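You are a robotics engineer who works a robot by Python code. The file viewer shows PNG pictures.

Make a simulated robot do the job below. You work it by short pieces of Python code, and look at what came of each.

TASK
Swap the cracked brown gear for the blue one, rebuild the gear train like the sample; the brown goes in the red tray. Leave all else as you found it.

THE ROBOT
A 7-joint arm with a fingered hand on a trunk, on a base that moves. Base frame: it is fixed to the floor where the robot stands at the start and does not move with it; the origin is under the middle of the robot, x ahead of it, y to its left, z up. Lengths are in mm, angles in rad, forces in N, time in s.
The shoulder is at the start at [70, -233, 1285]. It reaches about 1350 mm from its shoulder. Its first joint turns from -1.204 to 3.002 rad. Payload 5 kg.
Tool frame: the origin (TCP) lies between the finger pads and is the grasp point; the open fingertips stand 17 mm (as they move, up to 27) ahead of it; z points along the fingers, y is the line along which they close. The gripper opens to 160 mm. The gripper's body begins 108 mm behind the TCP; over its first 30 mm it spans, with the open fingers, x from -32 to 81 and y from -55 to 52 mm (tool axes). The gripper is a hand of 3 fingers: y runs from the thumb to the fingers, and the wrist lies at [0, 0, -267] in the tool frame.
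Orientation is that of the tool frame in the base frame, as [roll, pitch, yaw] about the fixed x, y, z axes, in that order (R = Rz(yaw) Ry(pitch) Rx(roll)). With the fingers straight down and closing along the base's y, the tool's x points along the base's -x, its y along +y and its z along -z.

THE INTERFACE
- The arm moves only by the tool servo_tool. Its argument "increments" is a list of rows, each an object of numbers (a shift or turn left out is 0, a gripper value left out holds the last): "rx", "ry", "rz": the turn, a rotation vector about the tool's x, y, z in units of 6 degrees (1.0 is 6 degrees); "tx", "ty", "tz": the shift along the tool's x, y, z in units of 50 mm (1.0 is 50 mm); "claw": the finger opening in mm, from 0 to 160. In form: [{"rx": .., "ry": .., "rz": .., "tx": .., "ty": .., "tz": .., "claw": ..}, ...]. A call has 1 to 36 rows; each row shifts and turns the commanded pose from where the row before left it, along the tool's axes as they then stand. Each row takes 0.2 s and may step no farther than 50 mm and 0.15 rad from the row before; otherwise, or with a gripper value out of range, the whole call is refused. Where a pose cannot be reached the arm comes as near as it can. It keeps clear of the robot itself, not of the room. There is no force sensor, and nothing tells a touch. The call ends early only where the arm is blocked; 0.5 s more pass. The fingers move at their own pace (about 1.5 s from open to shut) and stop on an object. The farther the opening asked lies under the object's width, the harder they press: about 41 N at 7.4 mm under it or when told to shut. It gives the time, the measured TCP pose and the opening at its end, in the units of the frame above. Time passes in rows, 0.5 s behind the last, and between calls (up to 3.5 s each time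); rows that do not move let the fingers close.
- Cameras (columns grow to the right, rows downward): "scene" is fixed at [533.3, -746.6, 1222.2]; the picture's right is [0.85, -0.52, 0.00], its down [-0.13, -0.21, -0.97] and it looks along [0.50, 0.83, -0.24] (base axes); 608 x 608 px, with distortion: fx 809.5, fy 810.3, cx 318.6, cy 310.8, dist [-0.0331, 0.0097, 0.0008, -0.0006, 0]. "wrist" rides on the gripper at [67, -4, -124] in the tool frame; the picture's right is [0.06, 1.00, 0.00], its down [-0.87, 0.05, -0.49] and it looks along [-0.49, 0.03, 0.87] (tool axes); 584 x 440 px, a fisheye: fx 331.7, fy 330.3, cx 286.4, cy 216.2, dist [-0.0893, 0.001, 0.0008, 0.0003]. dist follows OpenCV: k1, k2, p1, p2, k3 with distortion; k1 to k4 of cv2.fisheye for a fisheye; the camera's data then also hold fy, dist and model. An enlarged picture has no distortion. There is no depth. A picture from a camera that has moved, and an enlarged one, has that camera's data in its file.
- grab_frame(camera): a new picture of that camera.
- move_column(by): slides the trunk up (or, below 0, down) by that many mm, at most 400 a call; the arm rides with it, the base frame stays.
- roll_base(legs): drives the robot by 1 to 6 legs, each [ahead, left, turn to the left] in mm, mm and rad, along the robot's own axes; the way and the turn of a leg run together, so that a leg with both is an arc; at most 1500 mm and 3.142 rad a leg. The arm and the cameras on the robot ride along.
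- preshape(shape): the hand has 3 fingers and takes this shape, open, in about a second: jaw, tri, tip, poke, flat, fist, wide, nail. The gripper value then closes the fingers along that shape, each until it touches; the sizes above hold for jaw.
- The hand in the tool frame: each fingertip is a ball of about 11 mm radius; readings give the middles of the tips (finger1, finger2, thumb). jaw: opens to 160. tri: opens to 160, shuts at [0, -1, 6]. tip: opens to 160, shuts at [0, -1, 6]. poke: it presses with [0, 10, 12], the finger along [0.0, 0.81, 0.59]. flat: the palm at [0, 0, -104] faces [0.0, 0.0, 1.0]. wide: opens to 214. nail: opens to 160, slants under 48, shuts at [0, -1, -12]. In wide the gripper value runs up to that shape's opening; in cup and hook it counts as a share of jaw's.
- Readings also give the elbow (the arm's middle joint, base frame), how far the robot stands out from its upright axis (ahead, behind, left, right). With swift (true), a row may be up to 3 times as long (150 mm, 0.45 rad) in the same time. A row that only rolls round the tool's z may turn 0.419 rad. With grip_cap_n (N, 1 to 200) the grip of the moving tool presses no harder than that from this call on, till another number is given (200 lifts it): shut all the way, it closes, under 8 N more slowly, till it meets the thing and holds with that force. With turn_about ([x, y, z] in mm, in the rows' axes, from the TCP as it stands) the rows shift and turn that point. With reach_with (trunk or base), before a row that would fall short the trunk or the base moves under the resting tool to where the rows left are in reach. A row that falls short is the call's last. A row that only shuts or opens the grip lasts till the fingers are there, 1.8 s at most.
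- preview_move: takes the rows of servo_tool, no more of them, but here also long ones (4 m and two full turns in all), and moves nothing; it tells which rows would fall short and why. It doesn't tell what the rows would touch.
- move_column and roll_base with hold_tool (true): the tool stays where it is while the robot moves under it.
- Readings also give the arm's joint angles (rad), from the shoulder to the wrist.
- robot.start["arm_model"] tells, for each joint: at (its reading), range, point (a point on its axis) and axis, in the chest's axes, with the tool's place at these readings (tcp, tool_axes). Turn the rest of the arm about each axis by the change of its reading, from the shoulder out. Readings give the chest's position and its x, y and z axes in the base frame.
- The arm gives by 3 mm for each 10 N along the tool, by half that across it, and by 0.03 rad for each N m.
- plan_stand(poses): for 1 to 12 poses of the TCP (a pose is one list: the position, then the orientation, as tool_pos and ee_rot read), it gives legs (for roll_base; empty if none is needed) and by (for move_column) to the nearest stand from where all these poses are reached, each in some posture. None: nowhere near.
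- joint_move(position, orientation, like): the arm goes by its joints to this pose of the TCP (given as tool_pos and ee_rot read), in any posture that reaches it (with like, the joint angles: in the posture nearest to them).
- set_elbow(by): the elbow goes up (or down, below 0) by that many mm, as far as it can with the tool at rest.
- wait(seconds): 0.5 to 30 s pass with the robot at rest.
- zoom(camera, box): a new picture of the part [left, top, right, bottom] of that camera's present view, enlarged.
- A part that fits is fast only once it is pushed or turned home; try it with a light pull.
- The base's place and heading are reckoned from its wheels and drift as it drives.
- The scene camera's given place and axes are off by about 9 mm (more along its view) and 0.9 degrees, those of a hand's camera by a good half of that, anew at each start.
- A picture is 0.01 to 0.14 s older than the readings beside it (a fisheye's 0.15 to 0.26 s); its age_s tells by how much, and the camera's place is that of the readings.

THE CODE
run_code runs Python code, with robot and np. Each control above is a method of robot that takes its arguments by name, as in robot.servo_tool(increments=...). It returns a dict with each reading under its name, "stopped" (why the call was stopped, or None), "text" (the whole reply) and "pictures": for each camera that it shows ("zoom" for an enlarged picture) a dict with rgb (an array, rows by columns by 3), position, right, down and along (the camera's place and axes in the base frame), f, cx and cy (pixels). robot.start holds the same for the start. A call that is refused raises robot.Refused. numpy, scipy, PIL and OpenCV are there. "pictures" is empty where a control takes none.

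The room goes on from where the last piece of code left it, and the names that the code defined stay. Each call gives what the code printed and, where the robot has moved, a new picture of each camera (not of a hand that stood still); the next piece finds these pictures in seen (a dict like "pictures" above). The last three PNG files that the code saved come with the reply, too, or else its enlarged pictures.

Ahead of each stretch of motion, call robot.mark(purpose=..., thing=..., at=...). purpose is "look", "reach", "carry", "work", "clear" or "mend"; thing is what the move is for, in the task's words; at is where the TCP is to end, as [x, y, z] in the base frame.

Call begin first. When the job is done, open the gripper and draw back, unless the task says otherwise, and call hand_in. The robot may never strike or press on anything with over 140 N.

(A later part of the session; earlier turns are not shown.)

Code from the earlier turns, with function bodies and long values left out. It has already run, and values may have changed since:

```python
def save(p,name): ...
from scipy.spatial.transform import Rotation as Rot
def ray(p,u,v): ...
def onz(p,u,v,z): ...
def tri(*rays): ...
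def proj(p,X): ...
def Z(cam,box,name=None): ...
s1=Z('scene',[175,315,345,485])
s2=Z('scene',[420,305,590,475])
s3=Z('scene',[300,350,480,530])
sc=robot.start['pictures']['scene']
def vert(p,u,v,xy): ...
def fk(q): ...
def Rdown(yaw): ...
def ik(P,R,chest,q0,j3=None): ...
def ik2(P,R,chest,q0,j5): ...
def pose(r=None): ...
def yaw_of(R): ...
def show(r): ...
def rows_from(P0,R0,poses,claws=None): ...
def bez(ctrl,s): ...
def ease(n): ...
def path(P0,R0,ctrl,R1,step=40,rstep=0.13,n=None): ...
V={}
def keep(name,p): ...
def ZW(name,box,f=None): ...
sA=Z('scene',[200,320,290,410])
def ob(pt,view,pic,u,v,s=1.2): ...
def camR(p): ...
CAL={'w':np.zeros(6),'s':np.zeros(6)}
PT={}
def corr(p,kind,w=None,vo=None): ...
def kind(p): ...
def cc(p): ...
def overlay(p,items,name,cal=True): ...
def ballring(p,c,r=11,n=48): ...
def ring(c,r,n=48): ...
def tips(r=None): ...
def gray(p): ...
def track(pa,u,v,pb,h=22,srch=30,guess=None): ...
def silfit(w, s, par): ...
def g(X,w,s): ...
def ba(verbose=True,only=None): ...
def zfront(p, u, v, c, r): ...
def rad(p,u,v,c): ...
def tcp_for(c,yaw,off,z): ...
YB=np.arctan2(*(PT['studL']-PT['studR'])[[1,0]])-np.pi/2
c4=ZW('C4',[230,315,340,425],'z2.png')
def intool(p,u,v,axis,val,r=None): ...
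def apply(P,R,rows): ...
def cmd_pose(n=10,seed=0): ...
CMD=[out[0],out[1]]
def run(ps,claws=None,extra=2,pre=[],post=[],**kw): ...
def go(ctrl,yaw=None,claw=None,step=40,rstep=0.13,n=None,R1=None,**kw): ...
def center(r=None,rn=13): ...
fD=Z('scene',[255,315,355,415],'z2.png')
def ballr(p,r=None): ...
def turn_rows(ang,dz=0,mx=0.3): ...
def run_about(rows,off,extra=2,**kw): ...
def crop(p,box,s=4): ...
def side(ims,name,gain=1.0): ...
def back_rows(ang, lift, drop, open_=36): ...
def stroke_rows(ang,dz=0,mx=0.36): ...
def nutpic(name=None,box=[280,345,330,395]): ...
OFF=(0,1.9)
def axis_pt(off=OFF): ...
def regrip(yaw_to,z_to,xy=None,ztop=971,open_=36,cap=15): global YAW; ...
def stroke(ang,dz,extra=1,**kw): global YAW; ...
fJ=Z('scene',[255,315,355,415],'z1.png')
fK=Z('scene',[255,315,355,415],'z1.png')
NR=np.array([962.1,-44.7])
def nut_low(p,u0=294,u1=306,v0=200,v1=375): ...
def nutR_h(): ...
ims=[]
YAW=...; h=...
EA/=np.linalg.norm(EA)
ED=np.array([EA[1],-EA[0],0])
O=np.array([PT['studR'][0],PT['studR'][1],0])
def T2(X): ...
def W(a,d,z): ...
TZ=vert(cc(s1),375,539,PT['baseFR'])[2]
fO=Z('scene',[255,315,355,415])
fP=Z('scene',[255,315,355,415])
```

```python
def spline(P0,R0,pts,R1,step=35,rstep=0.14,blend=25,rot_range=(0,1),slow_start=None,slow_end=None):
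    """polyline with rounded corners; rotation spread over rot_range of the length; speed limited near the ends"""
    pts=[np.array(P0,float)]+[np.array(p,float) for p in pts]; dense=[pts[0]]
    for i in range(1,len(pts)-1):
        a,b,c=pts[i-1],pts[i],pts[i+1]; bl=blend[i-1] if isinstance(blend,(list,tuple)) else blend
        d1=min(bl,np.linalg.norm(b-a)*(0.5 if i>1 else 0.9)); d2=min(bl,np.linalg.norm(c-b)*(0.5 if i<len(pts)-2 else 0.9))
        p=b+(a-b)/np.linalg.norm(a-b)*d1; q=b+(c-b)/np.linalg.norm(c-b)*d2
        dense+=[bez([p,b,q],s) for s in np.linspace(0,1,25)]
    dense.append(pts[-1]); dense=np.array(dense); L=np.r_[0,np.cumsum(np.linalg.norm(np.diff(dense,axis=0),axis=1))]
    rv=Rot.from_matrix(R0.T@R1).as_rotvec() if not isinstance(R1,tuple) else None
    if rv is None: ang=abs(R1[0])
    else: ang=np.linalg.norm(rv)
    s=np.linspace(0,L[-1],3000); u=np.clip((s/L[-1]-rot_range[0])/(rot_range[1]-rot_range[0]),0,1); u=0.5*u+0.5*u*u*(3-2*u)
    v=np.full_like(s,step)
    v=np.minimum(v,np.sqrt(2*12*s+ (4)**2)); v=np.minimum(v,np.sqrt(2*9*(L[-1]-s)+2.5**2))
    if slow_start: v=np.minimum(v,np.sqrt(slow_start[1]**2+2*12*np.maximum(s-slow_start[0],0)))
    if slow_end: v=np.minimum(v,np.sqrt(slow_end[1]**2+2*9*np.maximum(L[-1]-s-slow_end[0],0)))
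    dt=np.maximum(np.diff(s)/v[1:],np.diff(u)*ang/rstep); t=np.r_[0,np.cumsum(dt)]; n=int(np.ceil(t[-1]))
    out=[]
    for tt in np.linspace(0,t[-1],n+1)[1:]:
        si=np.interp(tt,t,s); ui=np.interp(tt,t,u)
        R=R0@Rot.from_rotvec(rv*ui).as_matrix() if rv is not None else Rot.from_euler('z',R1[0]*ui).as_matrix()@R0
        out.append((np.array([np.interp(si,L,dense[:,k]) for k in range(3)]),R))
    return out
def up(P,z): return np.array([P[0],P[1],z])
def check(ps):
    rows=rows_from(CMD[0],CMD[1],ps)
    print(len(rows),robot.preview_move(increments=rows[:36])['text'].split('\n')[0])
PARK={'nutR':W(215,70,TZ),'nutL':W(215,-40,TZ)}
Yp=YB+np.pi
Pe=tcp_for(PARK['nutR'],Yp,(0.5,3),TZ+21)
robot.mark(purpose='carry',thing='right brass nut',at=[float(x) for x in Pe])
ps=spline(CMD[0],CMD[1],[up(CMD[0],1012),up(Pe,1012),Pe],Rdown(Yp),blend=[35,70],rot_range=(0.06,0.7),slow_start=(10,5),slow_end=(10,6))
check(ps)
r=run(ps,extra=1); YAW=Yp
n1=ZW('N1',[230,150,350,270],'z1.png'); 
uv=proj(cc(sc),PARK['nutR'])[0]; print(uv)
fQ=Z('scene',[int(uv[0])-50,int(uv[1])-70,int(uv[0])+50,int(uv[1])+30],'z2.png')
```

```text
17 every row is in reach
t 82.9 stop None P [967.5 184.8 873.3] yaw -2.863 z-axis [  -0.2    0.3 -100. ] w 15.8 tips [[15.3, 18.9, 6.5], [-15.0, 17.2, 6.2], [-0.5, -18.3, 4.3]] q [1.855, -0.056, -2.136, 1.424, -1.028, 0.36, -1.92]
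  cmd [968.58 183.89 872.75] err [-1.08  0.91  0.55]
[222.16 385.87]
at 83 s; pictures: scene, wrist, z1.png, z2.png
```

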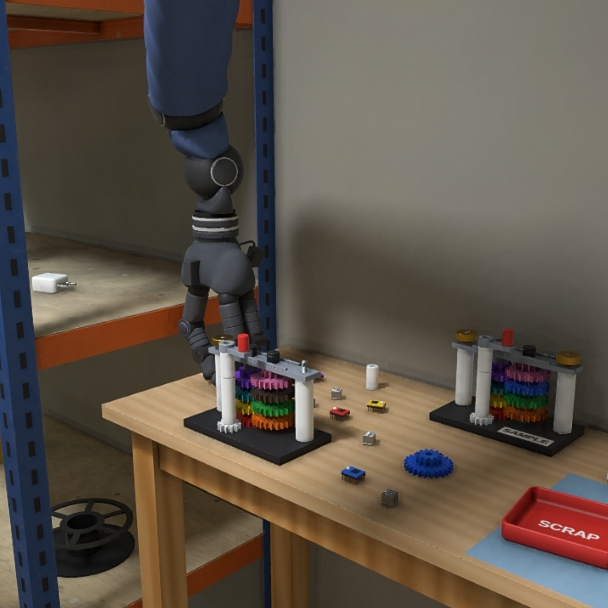

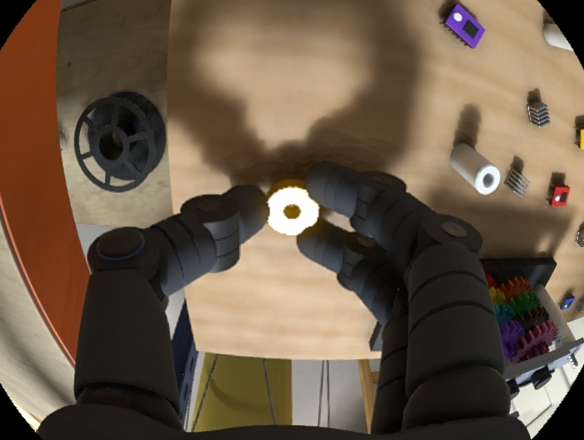

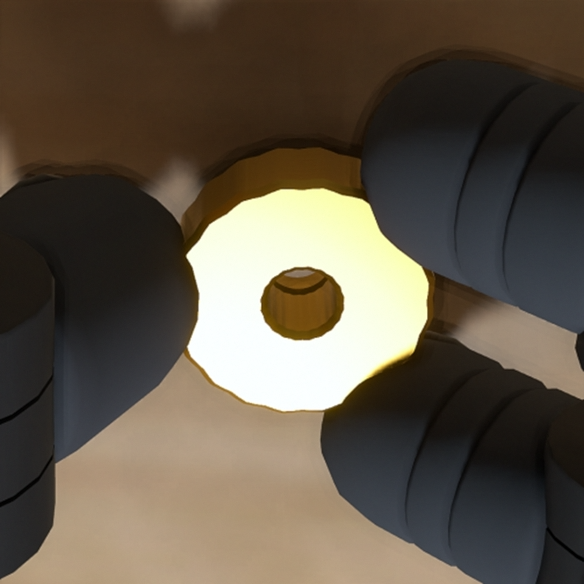

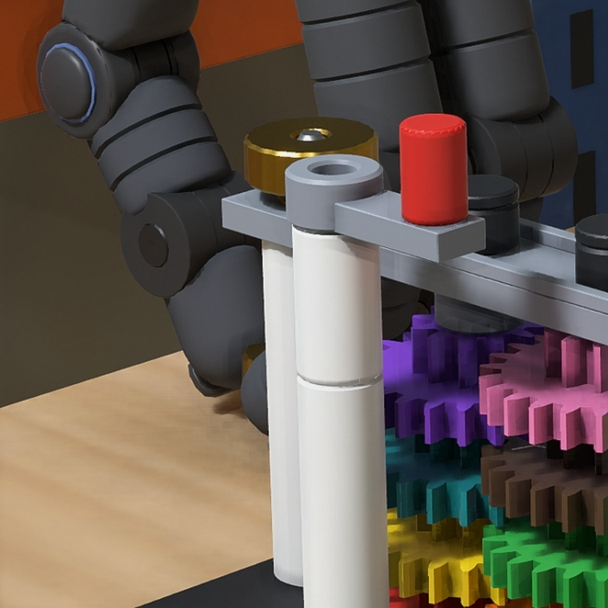

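```python
r=run([(CMD[0]+[0,0,-2],CMD[1]),(CMD[0]+[0,0,-3.7],CMD[1])],extra=1)
n2=ZW('N2',[230,150,350,270]); fQ2=Z('scene',[172,315,272,415])
robot.mark(purpose='clear',thing='right brass nut',at=[float(x) for x in CMD[0]])
r=run([],pre=[{'claw':34}],extra=1)
n3=ZW('N3',[230,150,350,270]); fQ3=Z('scene',[172,315,272,415])
side([crop(n2,(0,0,584,584),1),crop(n3,(0,0,584,584),1)],'z1.png'); side([crop(q,(140,280,320,460),2) for q in (fQ,fQ2,fQ3)],'z2.png',1.3)
```

```text
t 83.6 stop None P [966.8 183.8 868.1] yaw -2.863 z-axis [  -0.2    0.3 -100. ] w 15.8 tips [[15.3, 18.9, 6.5], [-15.0, 17.2, 6.2], [-0.5, -18.3, 4.3]] q [1.85, -0.056, -2.138, 1.424, -1.026, 0.354, -1.92]
  cmd [968.58 183.89 869.05] err [-1.78 -0.09 -0.95]
t 85.0 stop None P [967.2 183.5 868.8] yaw -2.863 z-axis [  -0.2    0.3 -100. ] w 33.9 tips [[15.9, 27.7, 5.8], [-14.5, 26.7, 5.8], [-0.5, -28.4, 4.8]] q [1.85, -0.056, -2.138, 1.422, -1.026, 0.356, -1.92]
  cmd [968.58 183.89 869.05] err [-1.38 -0.39 -0.25]
at 85 s; pictures: scene, wrist, z1.png, z2.png
```

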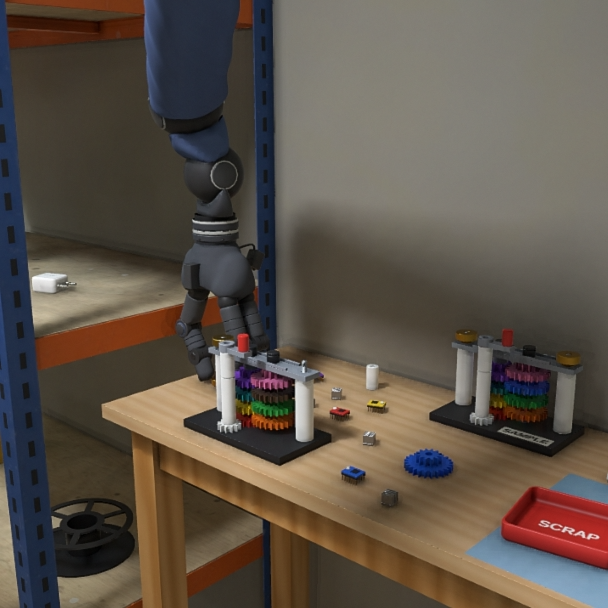

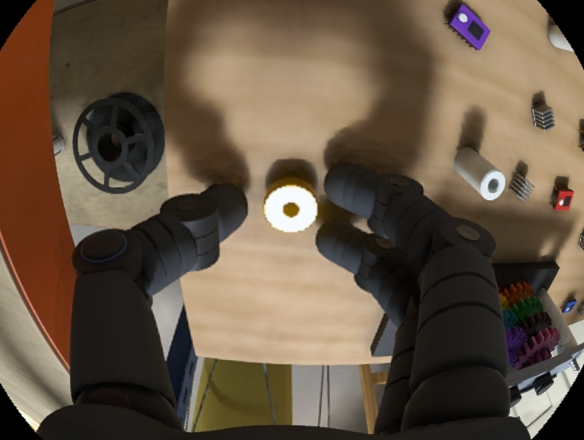

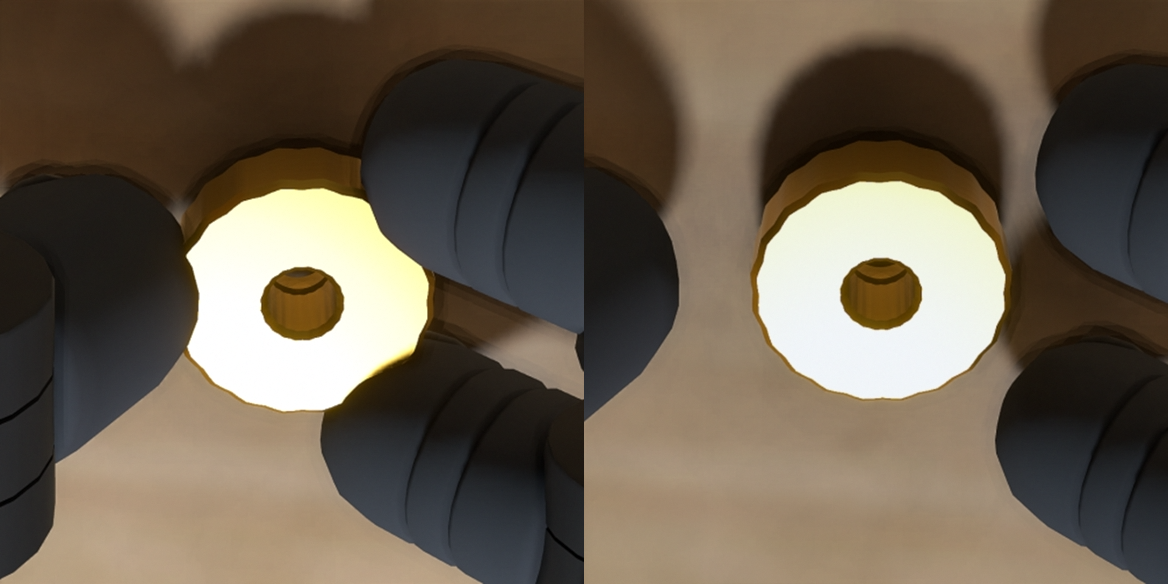

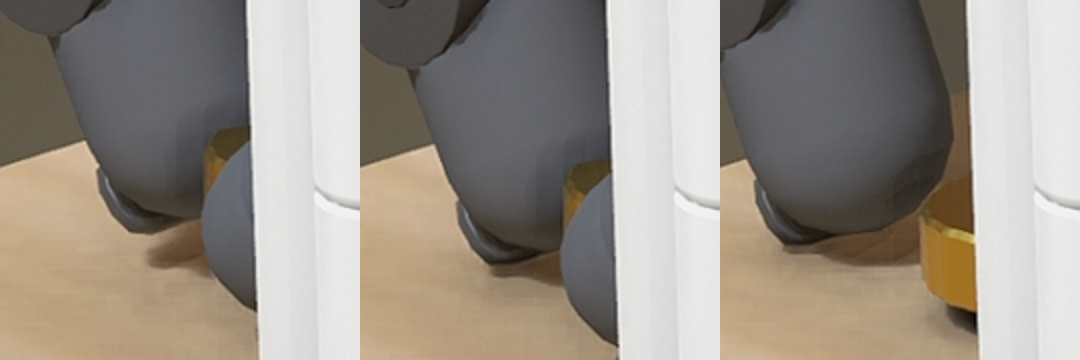

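```python
PARK['nutR_seen']=onz(cc(n3),297,293,TZ+13.5); print(PARK['nutR_seen'],T2(PARK['nutR_seen']))
NL=PT['studL'][:2].copy(); YS=-1.36
Pe=tcp_for(NL,YS,OFF,976)
robot.mark(purpose='reach',thing='left brass nut of the gear train',at=[float(Pe[0]),float(Pe[1]),959.5])
ps=spline(CMD[0],CMD[1],[up(CMD[0],1015),up(Pe,1015),Pe],(YS-YAW,),blend=[50,30],rot_range=(0.12,0.93),rstep=0.36,slow_start=(8,8))
print(len(ps),robot.preview_move(increments=rows_from(CMD[0],CMD[1],ps))['text'])
r=run(ps,[None,None,36]+[None]*(len(ps)-3),extra=2,swift=True); YAW=YS
print(r['text'])
p1=ZW('P1',[230,130,350,250]); overlay(p1,[PT['studL']],'z1.png')
fR=Z('scene',[175,295,275,395]); overlay(fR,ballr(fR),'z2.png')
```

```text
[969.   182.65 865.25] [216.69  69.56 865.25]
18 every row is in reach
fingertips at the last pose, as now bent (base frame): [[947.0, 101.0, 970.0], [954.0, 72.0, 970.0], [896.0, 75.0, 971.0]]
t 89.5 stop None P [923.   81.  975.5] yaw -1.360 z-axis [  -0.1    0.1 -100. ] w 36.1 tips [[15.2, 27.8, 5.4], [-15.4, 28.1, 6.1], [0.3, -29.9, 4.7]] q [1.888, 0.204, -1.908, 1.689, -1.267, 0.274, 2.834]
  cmd [923.98  80.59 976.  ] err [-0.98  0.41 -0.5 ]
clock: 89.5
tool_pos: [923.0, 81.0, 975.5]
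ee_rot: [-3.141, -0.001, 1.782]
width: 36.1
shape: jaw
fingertips: [[15.2, 27.8, 5.4], [-15.4, 28.1, 6.1], [0.3, -29.9, 4.7]]
joint angles: [1.888, 0.204, -1.908, 1.689, -1.267, 0.274, 2.834]
elbow: [785.6, -310.9, 1448.9]
joints allow a turn about the tool's z of: [0.175, -6.109]
trunk travel left (down, up): [-676.0, 264.0]
robot x, y, heading: [177.9, 3.5, -0.001]
stands out: [826.0, 280.0, 280.0, 396.0]
chest position: [186.3, -0.6, 1286.7]
chest axes: [[1.0, 0.0017, -0.0051], [-0.0016, 1.0, 0.0019], [0.0051, -0.0019, 1.0]]
at 90 s; pictures: scene, wrist, z1.png, z2.png
```

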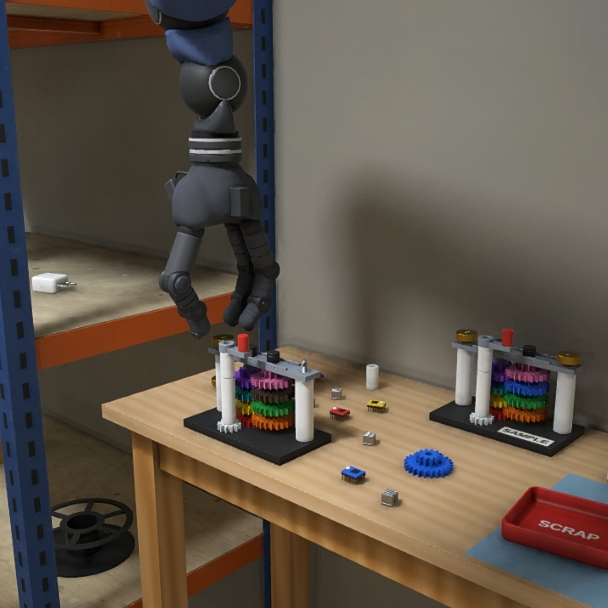

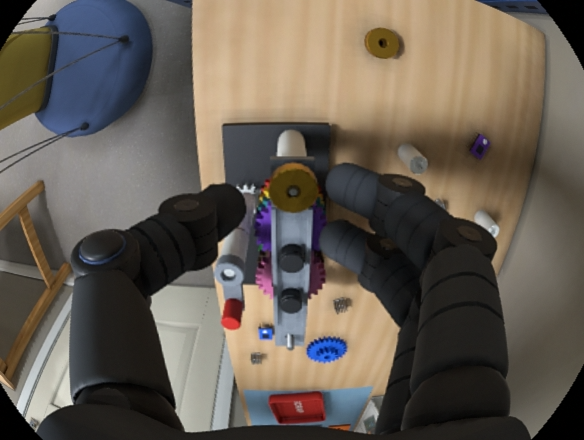

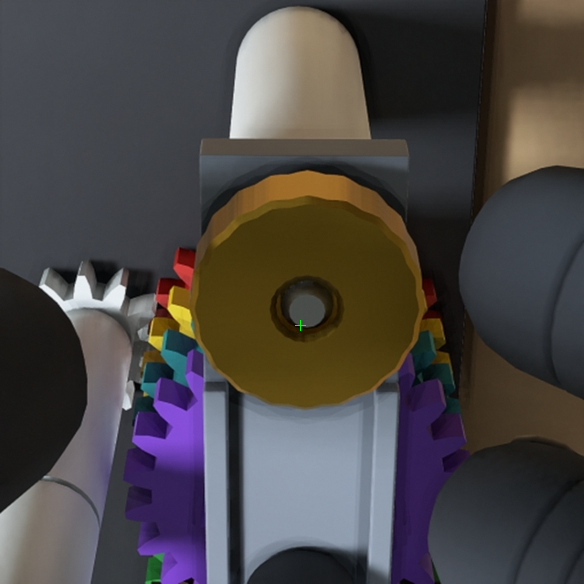

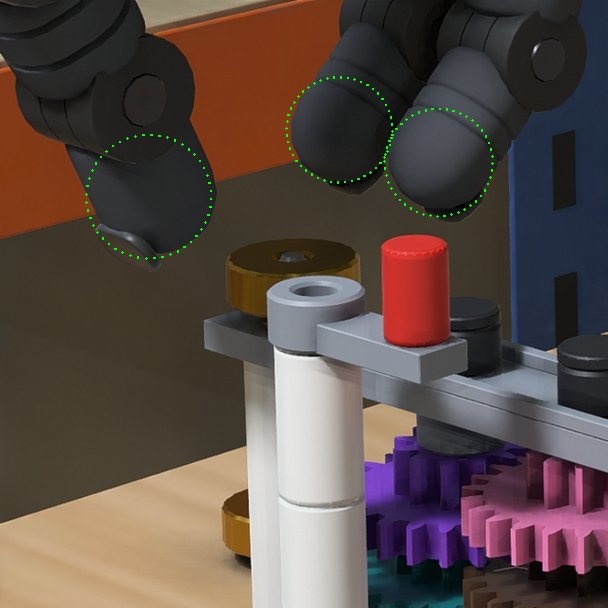

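```python
ts=[];Rs=[]
for k,v in V.items():
    p=v['p'];P,R=v['pose']; ts.append(R.T@(np.array(p['position'])-P)); Rs.append(R.T@camR(p))
print(np.std(ts,0),np.mean(ts,0))
M0t=np.median(ts,0); M0R=Rot.from_matrix(np.array(Rs)).mean().as_matrix()
def mount():
    w=CAL['w']; return M0t+M0R@w[:3], M0R@Rot.from_rotvec(w[3:]).as_matrix()
def toolcam(p,P=np.zeros(3),R=np.eye(3)):
    t,Rm=mount(); q=dict(p); q['position']=P+R@t; q['right'],q['down'],q['along']=(R@Rm).T; return q
def cmdcam(p): return toolcam(p,CMD[0].copy(),CMD[1].copy())
X=onz(cmdcam(p1),306,309,952.8); print(X, PT['studL'])
NL=(X[:2]*2+PT['studL'][:2])/3; print(NL)
r=go([tcp_for(NL,YS,OFF,959.5)],yaw=YS,step=10,post=[{},{'claw':0}],extra=1,grip_cap_n=35); print(center())
fS=Z('scene',[175,295,275,395],'z2.png'); p2=ZW('P2',[230,150,350,270],'z1.png')
```

```text
[0.74 0.51 0.48] [  67.28   -4.49 -123.4 ]
[927.3   82.88 952.8 ] [925.84  80.99 952.74]
[926.82  82.25]
t 91.8 stop None P [924.2  81.7 959.9] yaw -1.358 z-axis [  -0.1    0.2 -100. ] w 13.6 tips [[14.6, 15.4, 5.6], [-15.4, 18.1, 5.9], [0.4, -17.7, 3.6]] q [1.868, 0.202, -1.913, 1.684, -1.26, 0.253, 2.833]
  cmd [924.96  81.85 959.5 ] err [-0.76 -0.15  0.4 ]
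(array([-1.57,  3.34,  9.43]), array([927.79,  80.88, 953.89]))
at 92 s; pictures: scene, wrist, z2.png, z1.png
```

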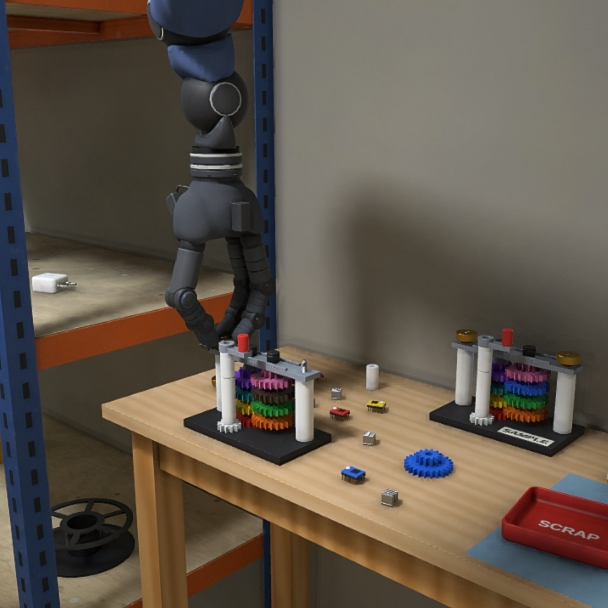

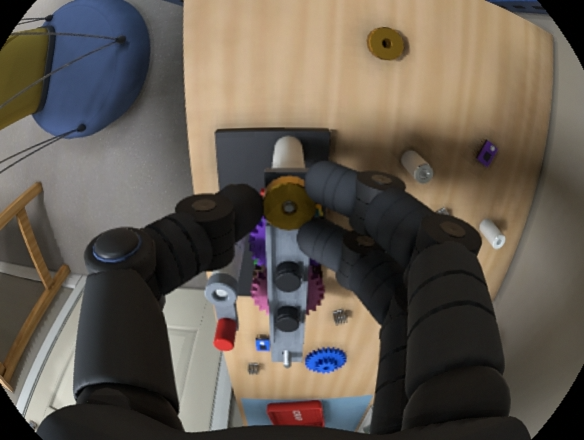

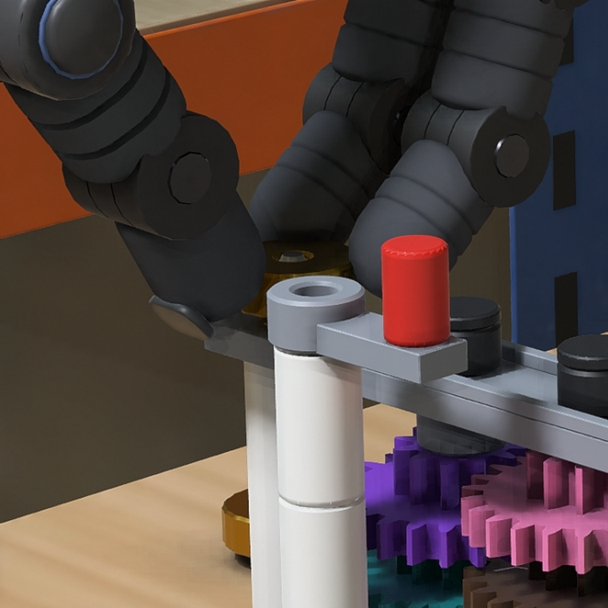

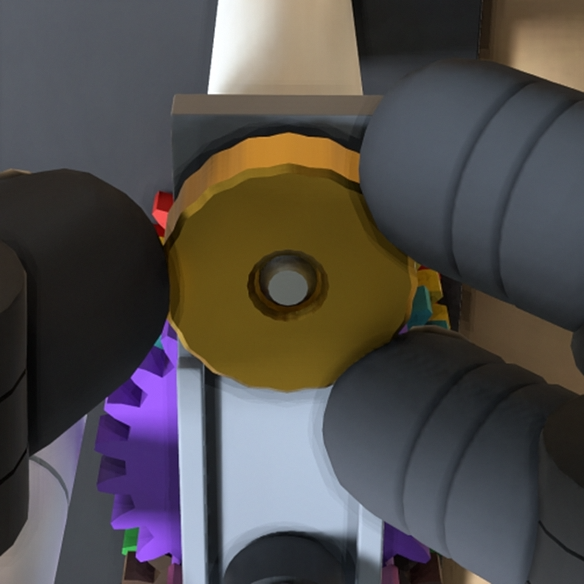

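```python
r=show(robot.wait(seconds=0.6)); print(center(), pose()[0]-CMD[0])
fS=Z('scene',[175,295,275,395],'z2.png')
def campose(p):
    R=camR(p)@M0R.T; return np.array(p['position'])-R@M0t, R
for k,v in V.items():
    if k[-1]=='1' or len(k)==1:
        P,R=v['pose']; print(k,R.T@(np.array(v['p']['position'])-P), Rot.from_matrix(M0R.T@R.T@camR(v['p'])).as_rotvec()*1000)
```

```text
t 92.4 stop None P [924.   82.6 963.7] yaw -1.358 z-axis [  -0.3    0.3 -100. ] w 11.9 tips [[15.3, 12.5, 4.7], [-14.7, 15.0, 5.0], [-0.5, -8.8, 1.0]] q [1.869, 0.202, -1.911, 1.682, -1.26, 0.258, 2.831]
(array([-0.12,  8.28,  5.39]), array([932.1 ,  84.25, 957.68])) [-0.96  0.75  4.2 ]
A [  67.53   -4.21 -122.82] [1.15 0.77 1.65]
A1 [  67.53   -4.21 -122.82] [1.15 0.77 1.65]
B [  67.83   -4.21 -123.17] [-2.35  0.39 -0.62]
B1 [  67.5    -4.4  -123.27] [ 0.33  2.05 -0.14]
C1 [  67.69   -4.62 -123.37] [-0.12 -1.5  -1.59]
D1 [  66.72   -3.2  -122.98] [ 0.19  0.6  -1.45]
E1 [  64.64   -4.31 -123.78] [-0.66  3.29  1.11]
F1 [  66.72   -4.66 -123.2 ] [ 0.11 -0.55  1.24]
G1 [  65.7    -4.83 -124.92] [ 0.86 -0.92  1.92]
H1 [  66.97   -5.94 -123.88] [ 1.43  0.99 -1.04]
J1 [  68.5    -3.62 -123.99] [-0.2   0.06 -1.49]
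K1 [  66.23   -4.49 -123.75] [ 0.24 -3.52  0.83]
N1 [  66.16   -4.13 -123.35] [-2.92 -2.15  1.5 ]
P1 [  67.29   -4.7  -123.93] [ 0.74 -0.76 -0.83]
at 92 s; pictures: scene, wrist, z2.png
```

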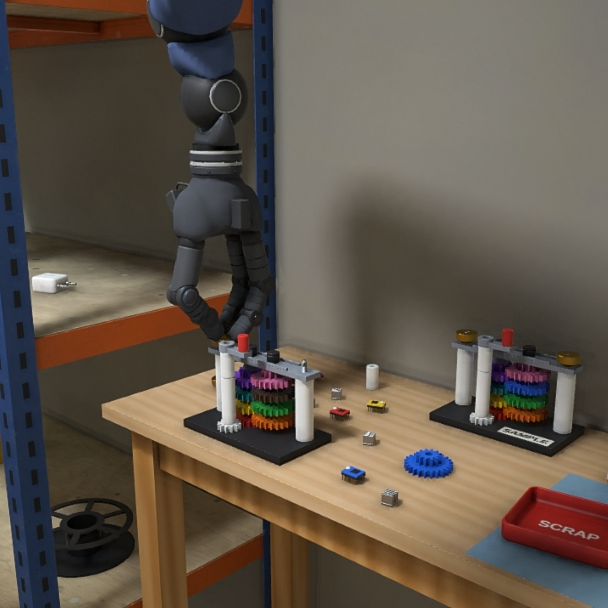

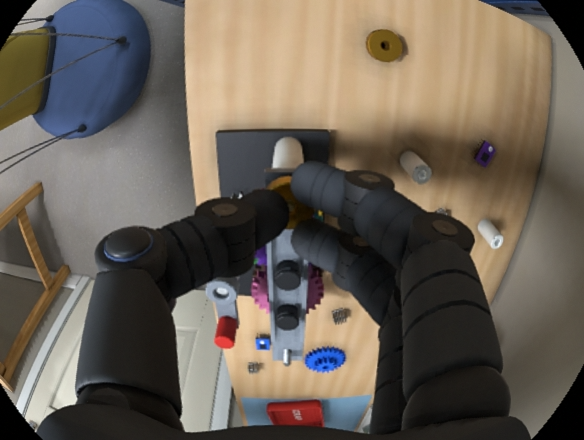

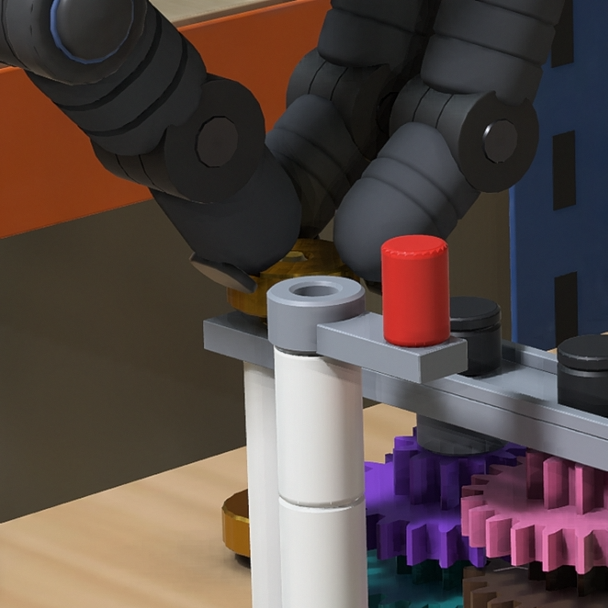

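```python
robot.mark(purpose='work',thing='left brass nut: unscrew it',at=[925,82,961])
def regrip(yaw_to,z_to,xy=None,ztop=971,open_=36,cap=15,settle=0):
    global YAW
    A=axis_pt(); rows=back_rows(yaw_to-YAW,ztop-A[2],ztop-z_to,open_)
    if xy is not None:
        d=CMD[1].T@np.array([xy[0]-A[0],xy[1]-A[1],0])/50; rows[1]['tx']=float(d[0]); rows[1]['ty']=float(d[1])
    r=run_about(rows+[{},{'claw':0}],OFF,extra=settle,grip_cap_n=cap); YAW=yaw_to; return r
ims=[]
r=run_about(stroke_rows(5.8,0.9,mx=0.33),OFF,extra=0); YAW+=5.8
ims.append(crop(Z('scene',[175,295,275,395]),(150,150,420,400),2))
if not r['stopped']:
    r=regrip(YS,960.4,NL,ztop=974,cap=35,settle=4)
    if not r['stopped'] and pose()[0][2]>962.3:
        r=run_about(stroke_rows(5.8,0.9,mx=0.33),OFF,extra=0); YAW+=5.8
    ims.append(crop(Z('scene',[175,295,275,395]),(150,150,420,400),2))
side([crop(fR,(150,150,420,400),2)]+ims,'z3.png',1.4)
```

```text
t 97.1 stop None P [924.9  83.4 963.1] yaw -1.841 z-axis [   0.3    0.9 -100. ] w 11.4 tips [[15.3, 12.5, 4.7], [-15.4, 14.2, 5.4], [-0.6, -9.6, 0.6]] q [2.154, 0.047, -2.33, 1.738, -0.764, 0.459, -2.782]
  cmd [924.99  82.76 960.4 ] err [-0.09  0.64  2.7 ]
t 104.2 stop None P [924.8  82.5 962.8] yaw -1.359 z-axis [  -0.3    0.1 -100. ] w 13.0 tips [[14.7, 12.9, 4.6], [-15.4, 14.4, 5.6], [-0.1, -9.3, -0.4]] q [1.869, 0.202, -1.904, 1.679, -1.271, 0.26, 2.826]
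  cmd [924.96  81.85 960.4 ] err [-0.16  0.65  2.4 ]
t 109.1 stop None P [925.2  85.2 964.5] yaw -1.842 z-axis [  -0.2    0.6 -100. ] w 12.4 tips [[14.7, 12.9, 4.6], [-15.7, 14.3, 4.1], [-0.6, -8.4, 0.7]] q [2.145, 0.052, -2.318, 1.733, -0.785, 0.461, -2.793]
  cmd [924.99  82.76 961.3 ] err [0.21 2.44 3.2 ]
at 109 s; pictures: scene, wrist, z3.png
```

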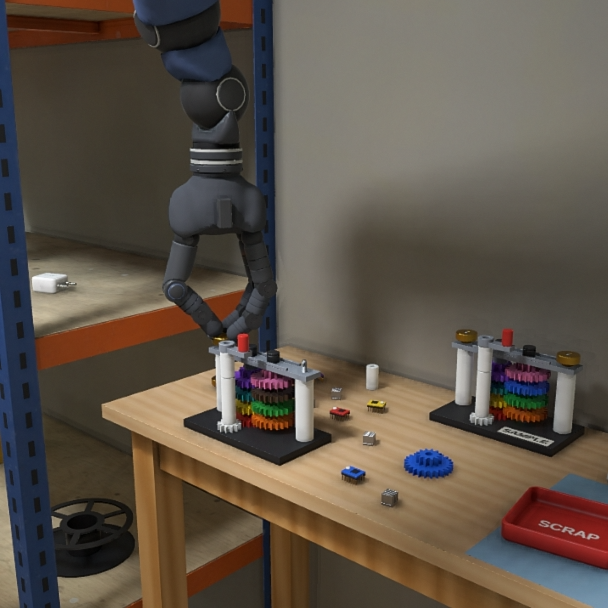

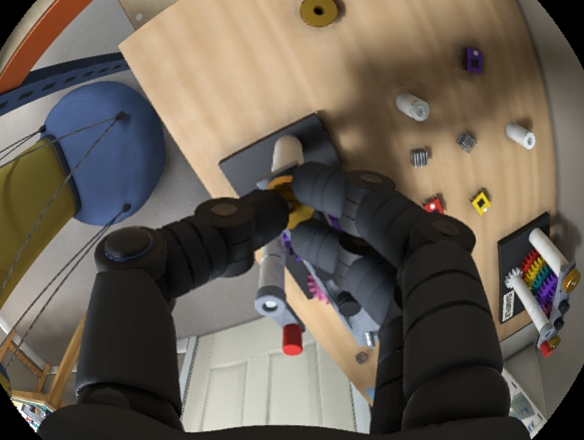

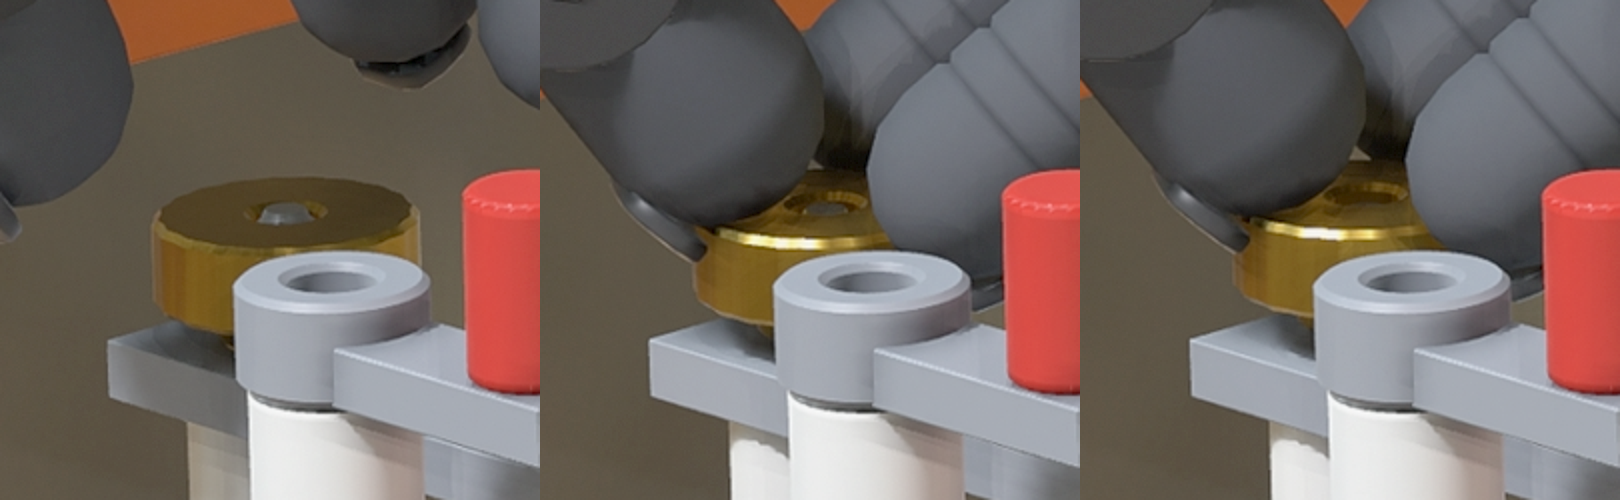

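```python
ims=[]
for z,cap,st,dz in ((961.4,35,4,0.9),(962.2,35,4,0.9),(963.0,25,4,0.4)):
    r=regrip(YS,z,NL,ztop=z+12.5,cap=cap,settle=st)
    if r['stopped'] or pose()[0][2]<962 or not 8<r['width']<18: print('check'); break
    r=run_about(stroke_rows(5.8,dz,mx=0.33),OFF,extra=0); YAW+=5.8
    ims.append(crop(Z('scene',[175,295,275,395]),(150,150,420,400),2))
    if r['stopped']: break
side(ims,'z3.png',1.4)
```

```text
t 116.8 stop None P [924.1  82.3 965.9] yaw -1.364 z-axis [  -0.3    0.1 -100. ] w 10.3 tips [[14.7, 12.9, 4.6], [-15.7, 14.3, 4.1], [-0.6, -8.4, 0.7]] q [1.864, 0.204, -1.894, 1.676, -1.283, 0.258, 2.827]
  cmd [924.96  81.85 961.4 ] err [-0.86  0.45  4.5 ]
t 121.5 stop None P [926.   84.2 965.4] yaw -1.853 z-axis [   0.2    0.8 -100. ] w 9.7 tips [[15.1, 13.2, 6.0], [-15.1, 14.7, 6.2], [-0.6, -8.4, 0.7]] q [2.138, 0.061, -2.3, 1.733, -0.805, 0.454, -2.791]
  cmd [924.99  82.76 962.3 ] err [1.01 1.44 3.1 ]
t 129.0 stop None P [924.1  81.7 966.4] yaw -1.364 z-axis [  -0.5    0.2 -100. ] w 12.3 tips [[14.5, 14.3, 5.1], [-14.9, 13.4, 4.9], [-0.6, -8.4, 0.7]] q [1.901, 0.194, -1.946, 1.686, -1.229, 0.288, 2.845]
  cmd [924.96  81.85 962.2 ] err [-0.86 -0.15  4.2 ]
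t 133.9 stop None P [925.5  83.4 966.3] yaw -1.849 z-axis [  -0.1    0.2 -100. ] w 12.3 tips [[14.5, 14.3, 5.1], [-14.9, 13.4, 4.9], [-0.6, -8.4, 0.7]] q [2.147, 0.052, -2.314, 1.735, -0.792, 0.461, -2.786]
  cmd [924.99  82.76 963.1 ] err [0.51 0.64 3.2 ]
t 141.3 stop None P [924.9  82.7 966.3] yaw -1.364 z-axis [  -0.6   -0.2 -100. ] w 11.6 tips [[14.5, 14.3, 5.1], [-14.9, 14.2, 6.8], [-0.4, -9.8, 0.5]] q [1.866, 0.202, -1.894, 1.672, -1.286, 0.264, 2.826]
  cmd [924.96  81.85 963.  ] err [-0.06  0.85  3.3 ]
t 146.0 stop None P [924.4  82.3 967. ] yaw -1.852 z-axis [  -0.1    0.1 -100. ] w 11.1 tips [[14.5, 14.3, 5.1], [-14.5, 12.7, 5.4], [-0.4, -9.8, 0.5]] q [2.142, 0.059, -2.302, 1.733, -0.808, 0.456, -2.791]
  cmd [924.99  82.76 963.4 ] err [-0.59 -0.46  3.6 ]
at 146 s; pictures: scene, wrist, z3.png
```

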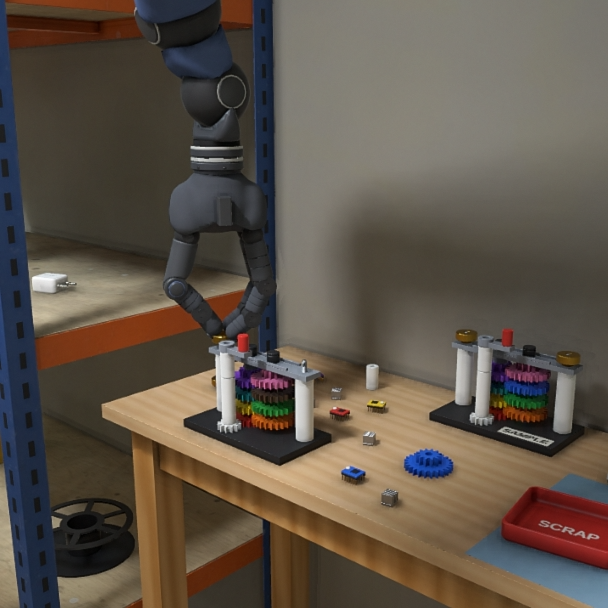

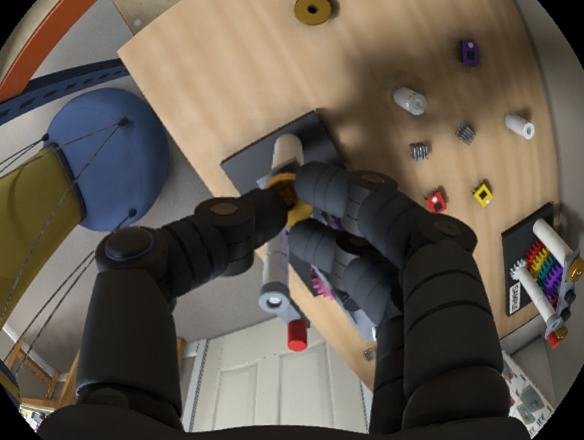

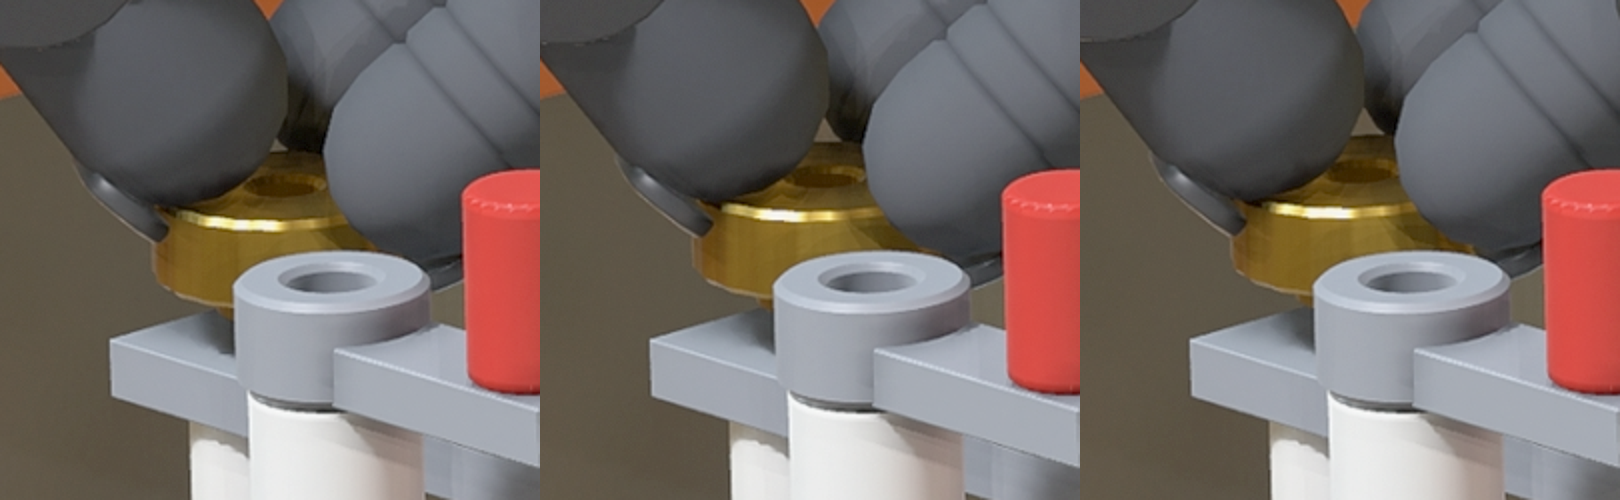

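```python
robot.mark(purpose='reach',thing='left brass nut: take it off the stud',at=[925,82,959])
r=regrip(-1.1,959.0,NL,ztop=976,cap=12,settle=3); print(center())
q1=ZW('Q1',[230,150,350,270]); fT=Z('scene',[175,295,275,395])
if 14<r['width']<19:
    robot.mark(purpose='carry',thing='left brass nut',at=[925,82,963])
    r=run_about([dict(tz=-2/50),dict(tz=-2.5/50)],OFF,extra=1); print(center())
q2=ZW('Q2',[230,150,350,270]); fU=Z('scene',[175,295,275,395])
side([crop(fT,(130,130,430,400),2),crop(fU,(130,130,430,400),2)],'z3.png',1.4); side([crop(q,(0,0,584,584),1) for q in (q1,q2)],'z1.png')
```

```text
t 152.7 stop None P [923.8  81.1 957.8] yaw -1.100 z-axis [  -0.5   -0.  -100. ] w 15.6 tips [[14.7, 18.7, 5.7], [-15.5, 18.3, 5.7], [-0.1, -17.9, 4.8]] q [1.864, 0.201, -1.913, 1.681, -1.264, 0.255, 2.571]
  cmd [925.12  81.39 959.  ] err [-1.32 -0.29 -1.2 ]
(array([-0.21,  3.98, 10.18]), array([927.41,  82.71, 951.78]))
t 153.3 stop None P [923.8  82.3 961.9] yaw -1.100 z-axis [  -0.5   -0.  -100. ] w 15.1 tips [[14.7, 18.7, 5.7], [-15.5, 18.3, 5.7], [-0.1, -17.9, 4.8]] q [1.868, 0.202, -1.909, 1.681, -1.267, 0.26, 2.569]
  cmd [925.12  81.39 963.5 ] err [-1.32  0.91 -1.6 ]
(array([-0.21,  3.98, 10.18]), array([927.41,  83.91, 955.88]))
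at 153 s; pictures: scene, wrist, z3.png, z1.png
```

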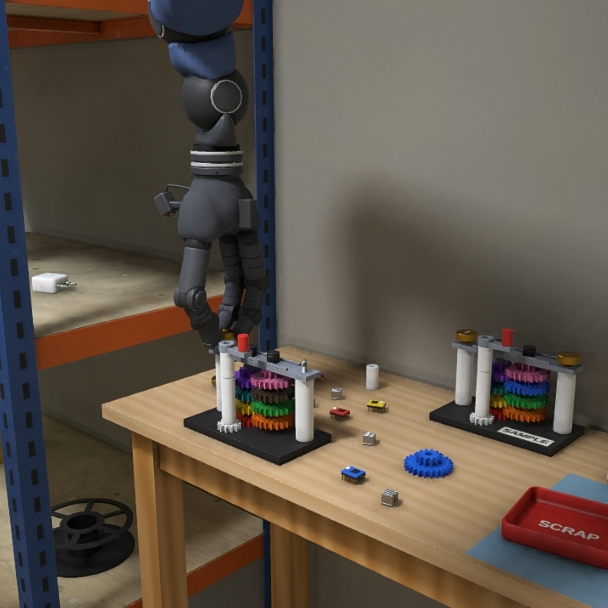

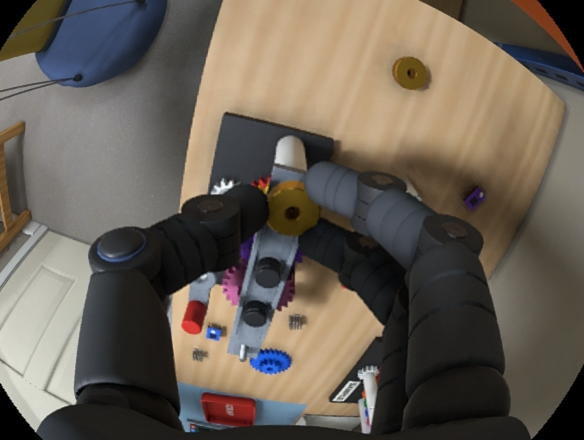

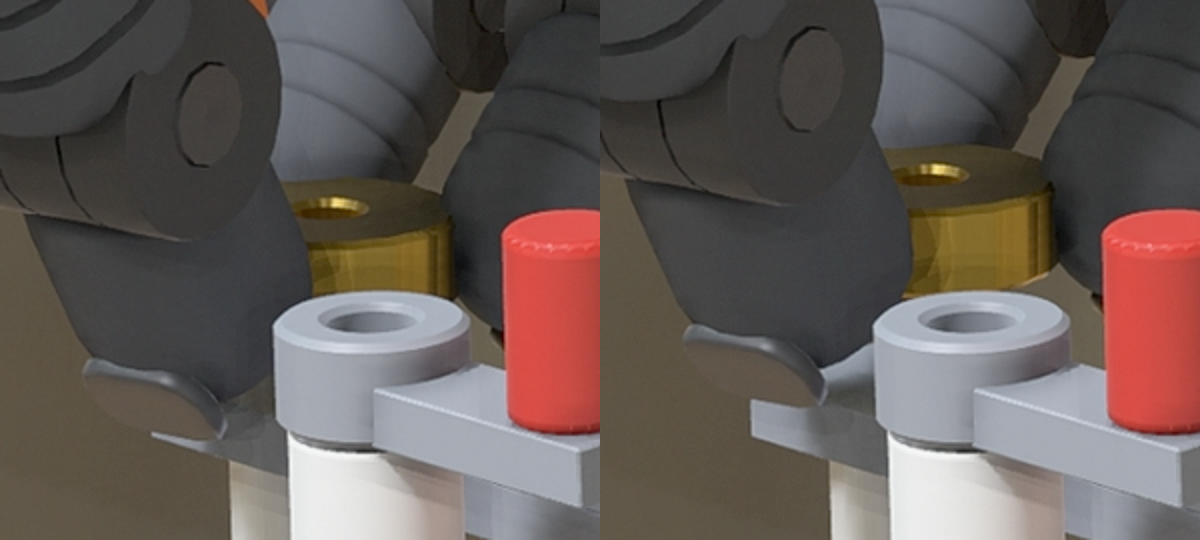

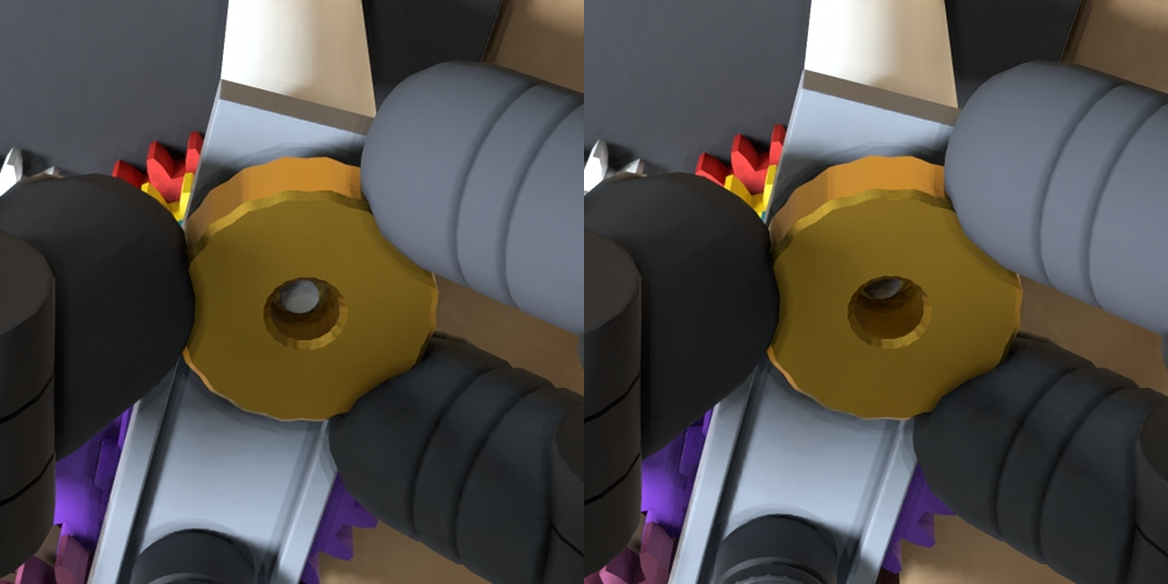

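```python
Pe=tcp_for(PARK['nutL'],YB,(-0.2,3.8),868.3)
robot.mark(purpose='carry',thing='left brass nut',at=[float(x) for x in Pe])
ps=spline(CMD[0],CMD[1],[up(CMD[0],1003),up(Pe,1003),Pe],Rdown(YB),blend=[22,45],rot_range=(0.08,0.72),slow_start=(10,5),slow_end=(8,5))
check(ps)
r=run(ps,extra=1); YAW=YB
n4=ZW('N4',[230,150,350,270]); uv=proj(cc(sc),PARK['nutL'])[0]; bx=[int(uv[0])-50,int(uv[1])-70,int(uv[0])+50,int(uv[1])+30]; fV=Z('scene',bx)
if not r['stopped']:
    robot.mark(purpose='clear',thing='left brass nut',at=[float(x) for x in CMD[0]])
    r=run([],pre=[{'claw':34}],extra=1)
n5=ZW('N5',[230,150,350,270]); fV2=Z('scene',bx)
side([crop(q,(0,0,584,584),1) for q in (n4,n5)],'z1.png'); side([crop(q,(100,200,500,520),2) for q in (fV,fV2)],'z2.png',1.3)
```

```text
18 every row is in reach
t 158.0 stop None P [865.2 148.2 869. ] yaw 0.272 z-axis [  -0.3    0.1 -100. ] w 14.8 tips [[14.7, 18.7, 5.7], [-15.5, 18.3, 5.7], [-0.1, -17.9, 4.8]] q [1.887, 0.038, -2.103, 1.735, -1.014, 0.232, 1.408]
  cmd [865.02 147.06 868.3 ] err [0.18 1.14 0.7 ]
t 160.1 stop None P [865.2 147.9 868.6] yaw 0.272 z-axis [  -0.4    0.3 -100. ] w 34.3 tips [[14.8, 27.3, 6.1], [-15.5, 26.8, 6.5], [-0.2, -27.5, 3.7]] q [1.887, 0.04, -2.103, 1.737, -1.012, 0.23, 1.407]
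  cmd [865.02 147.06 868.3 ] err [0.18 0.84 0.3 ]
at 160 s; pictures: scene, wrist, z1.png, z2.png
```

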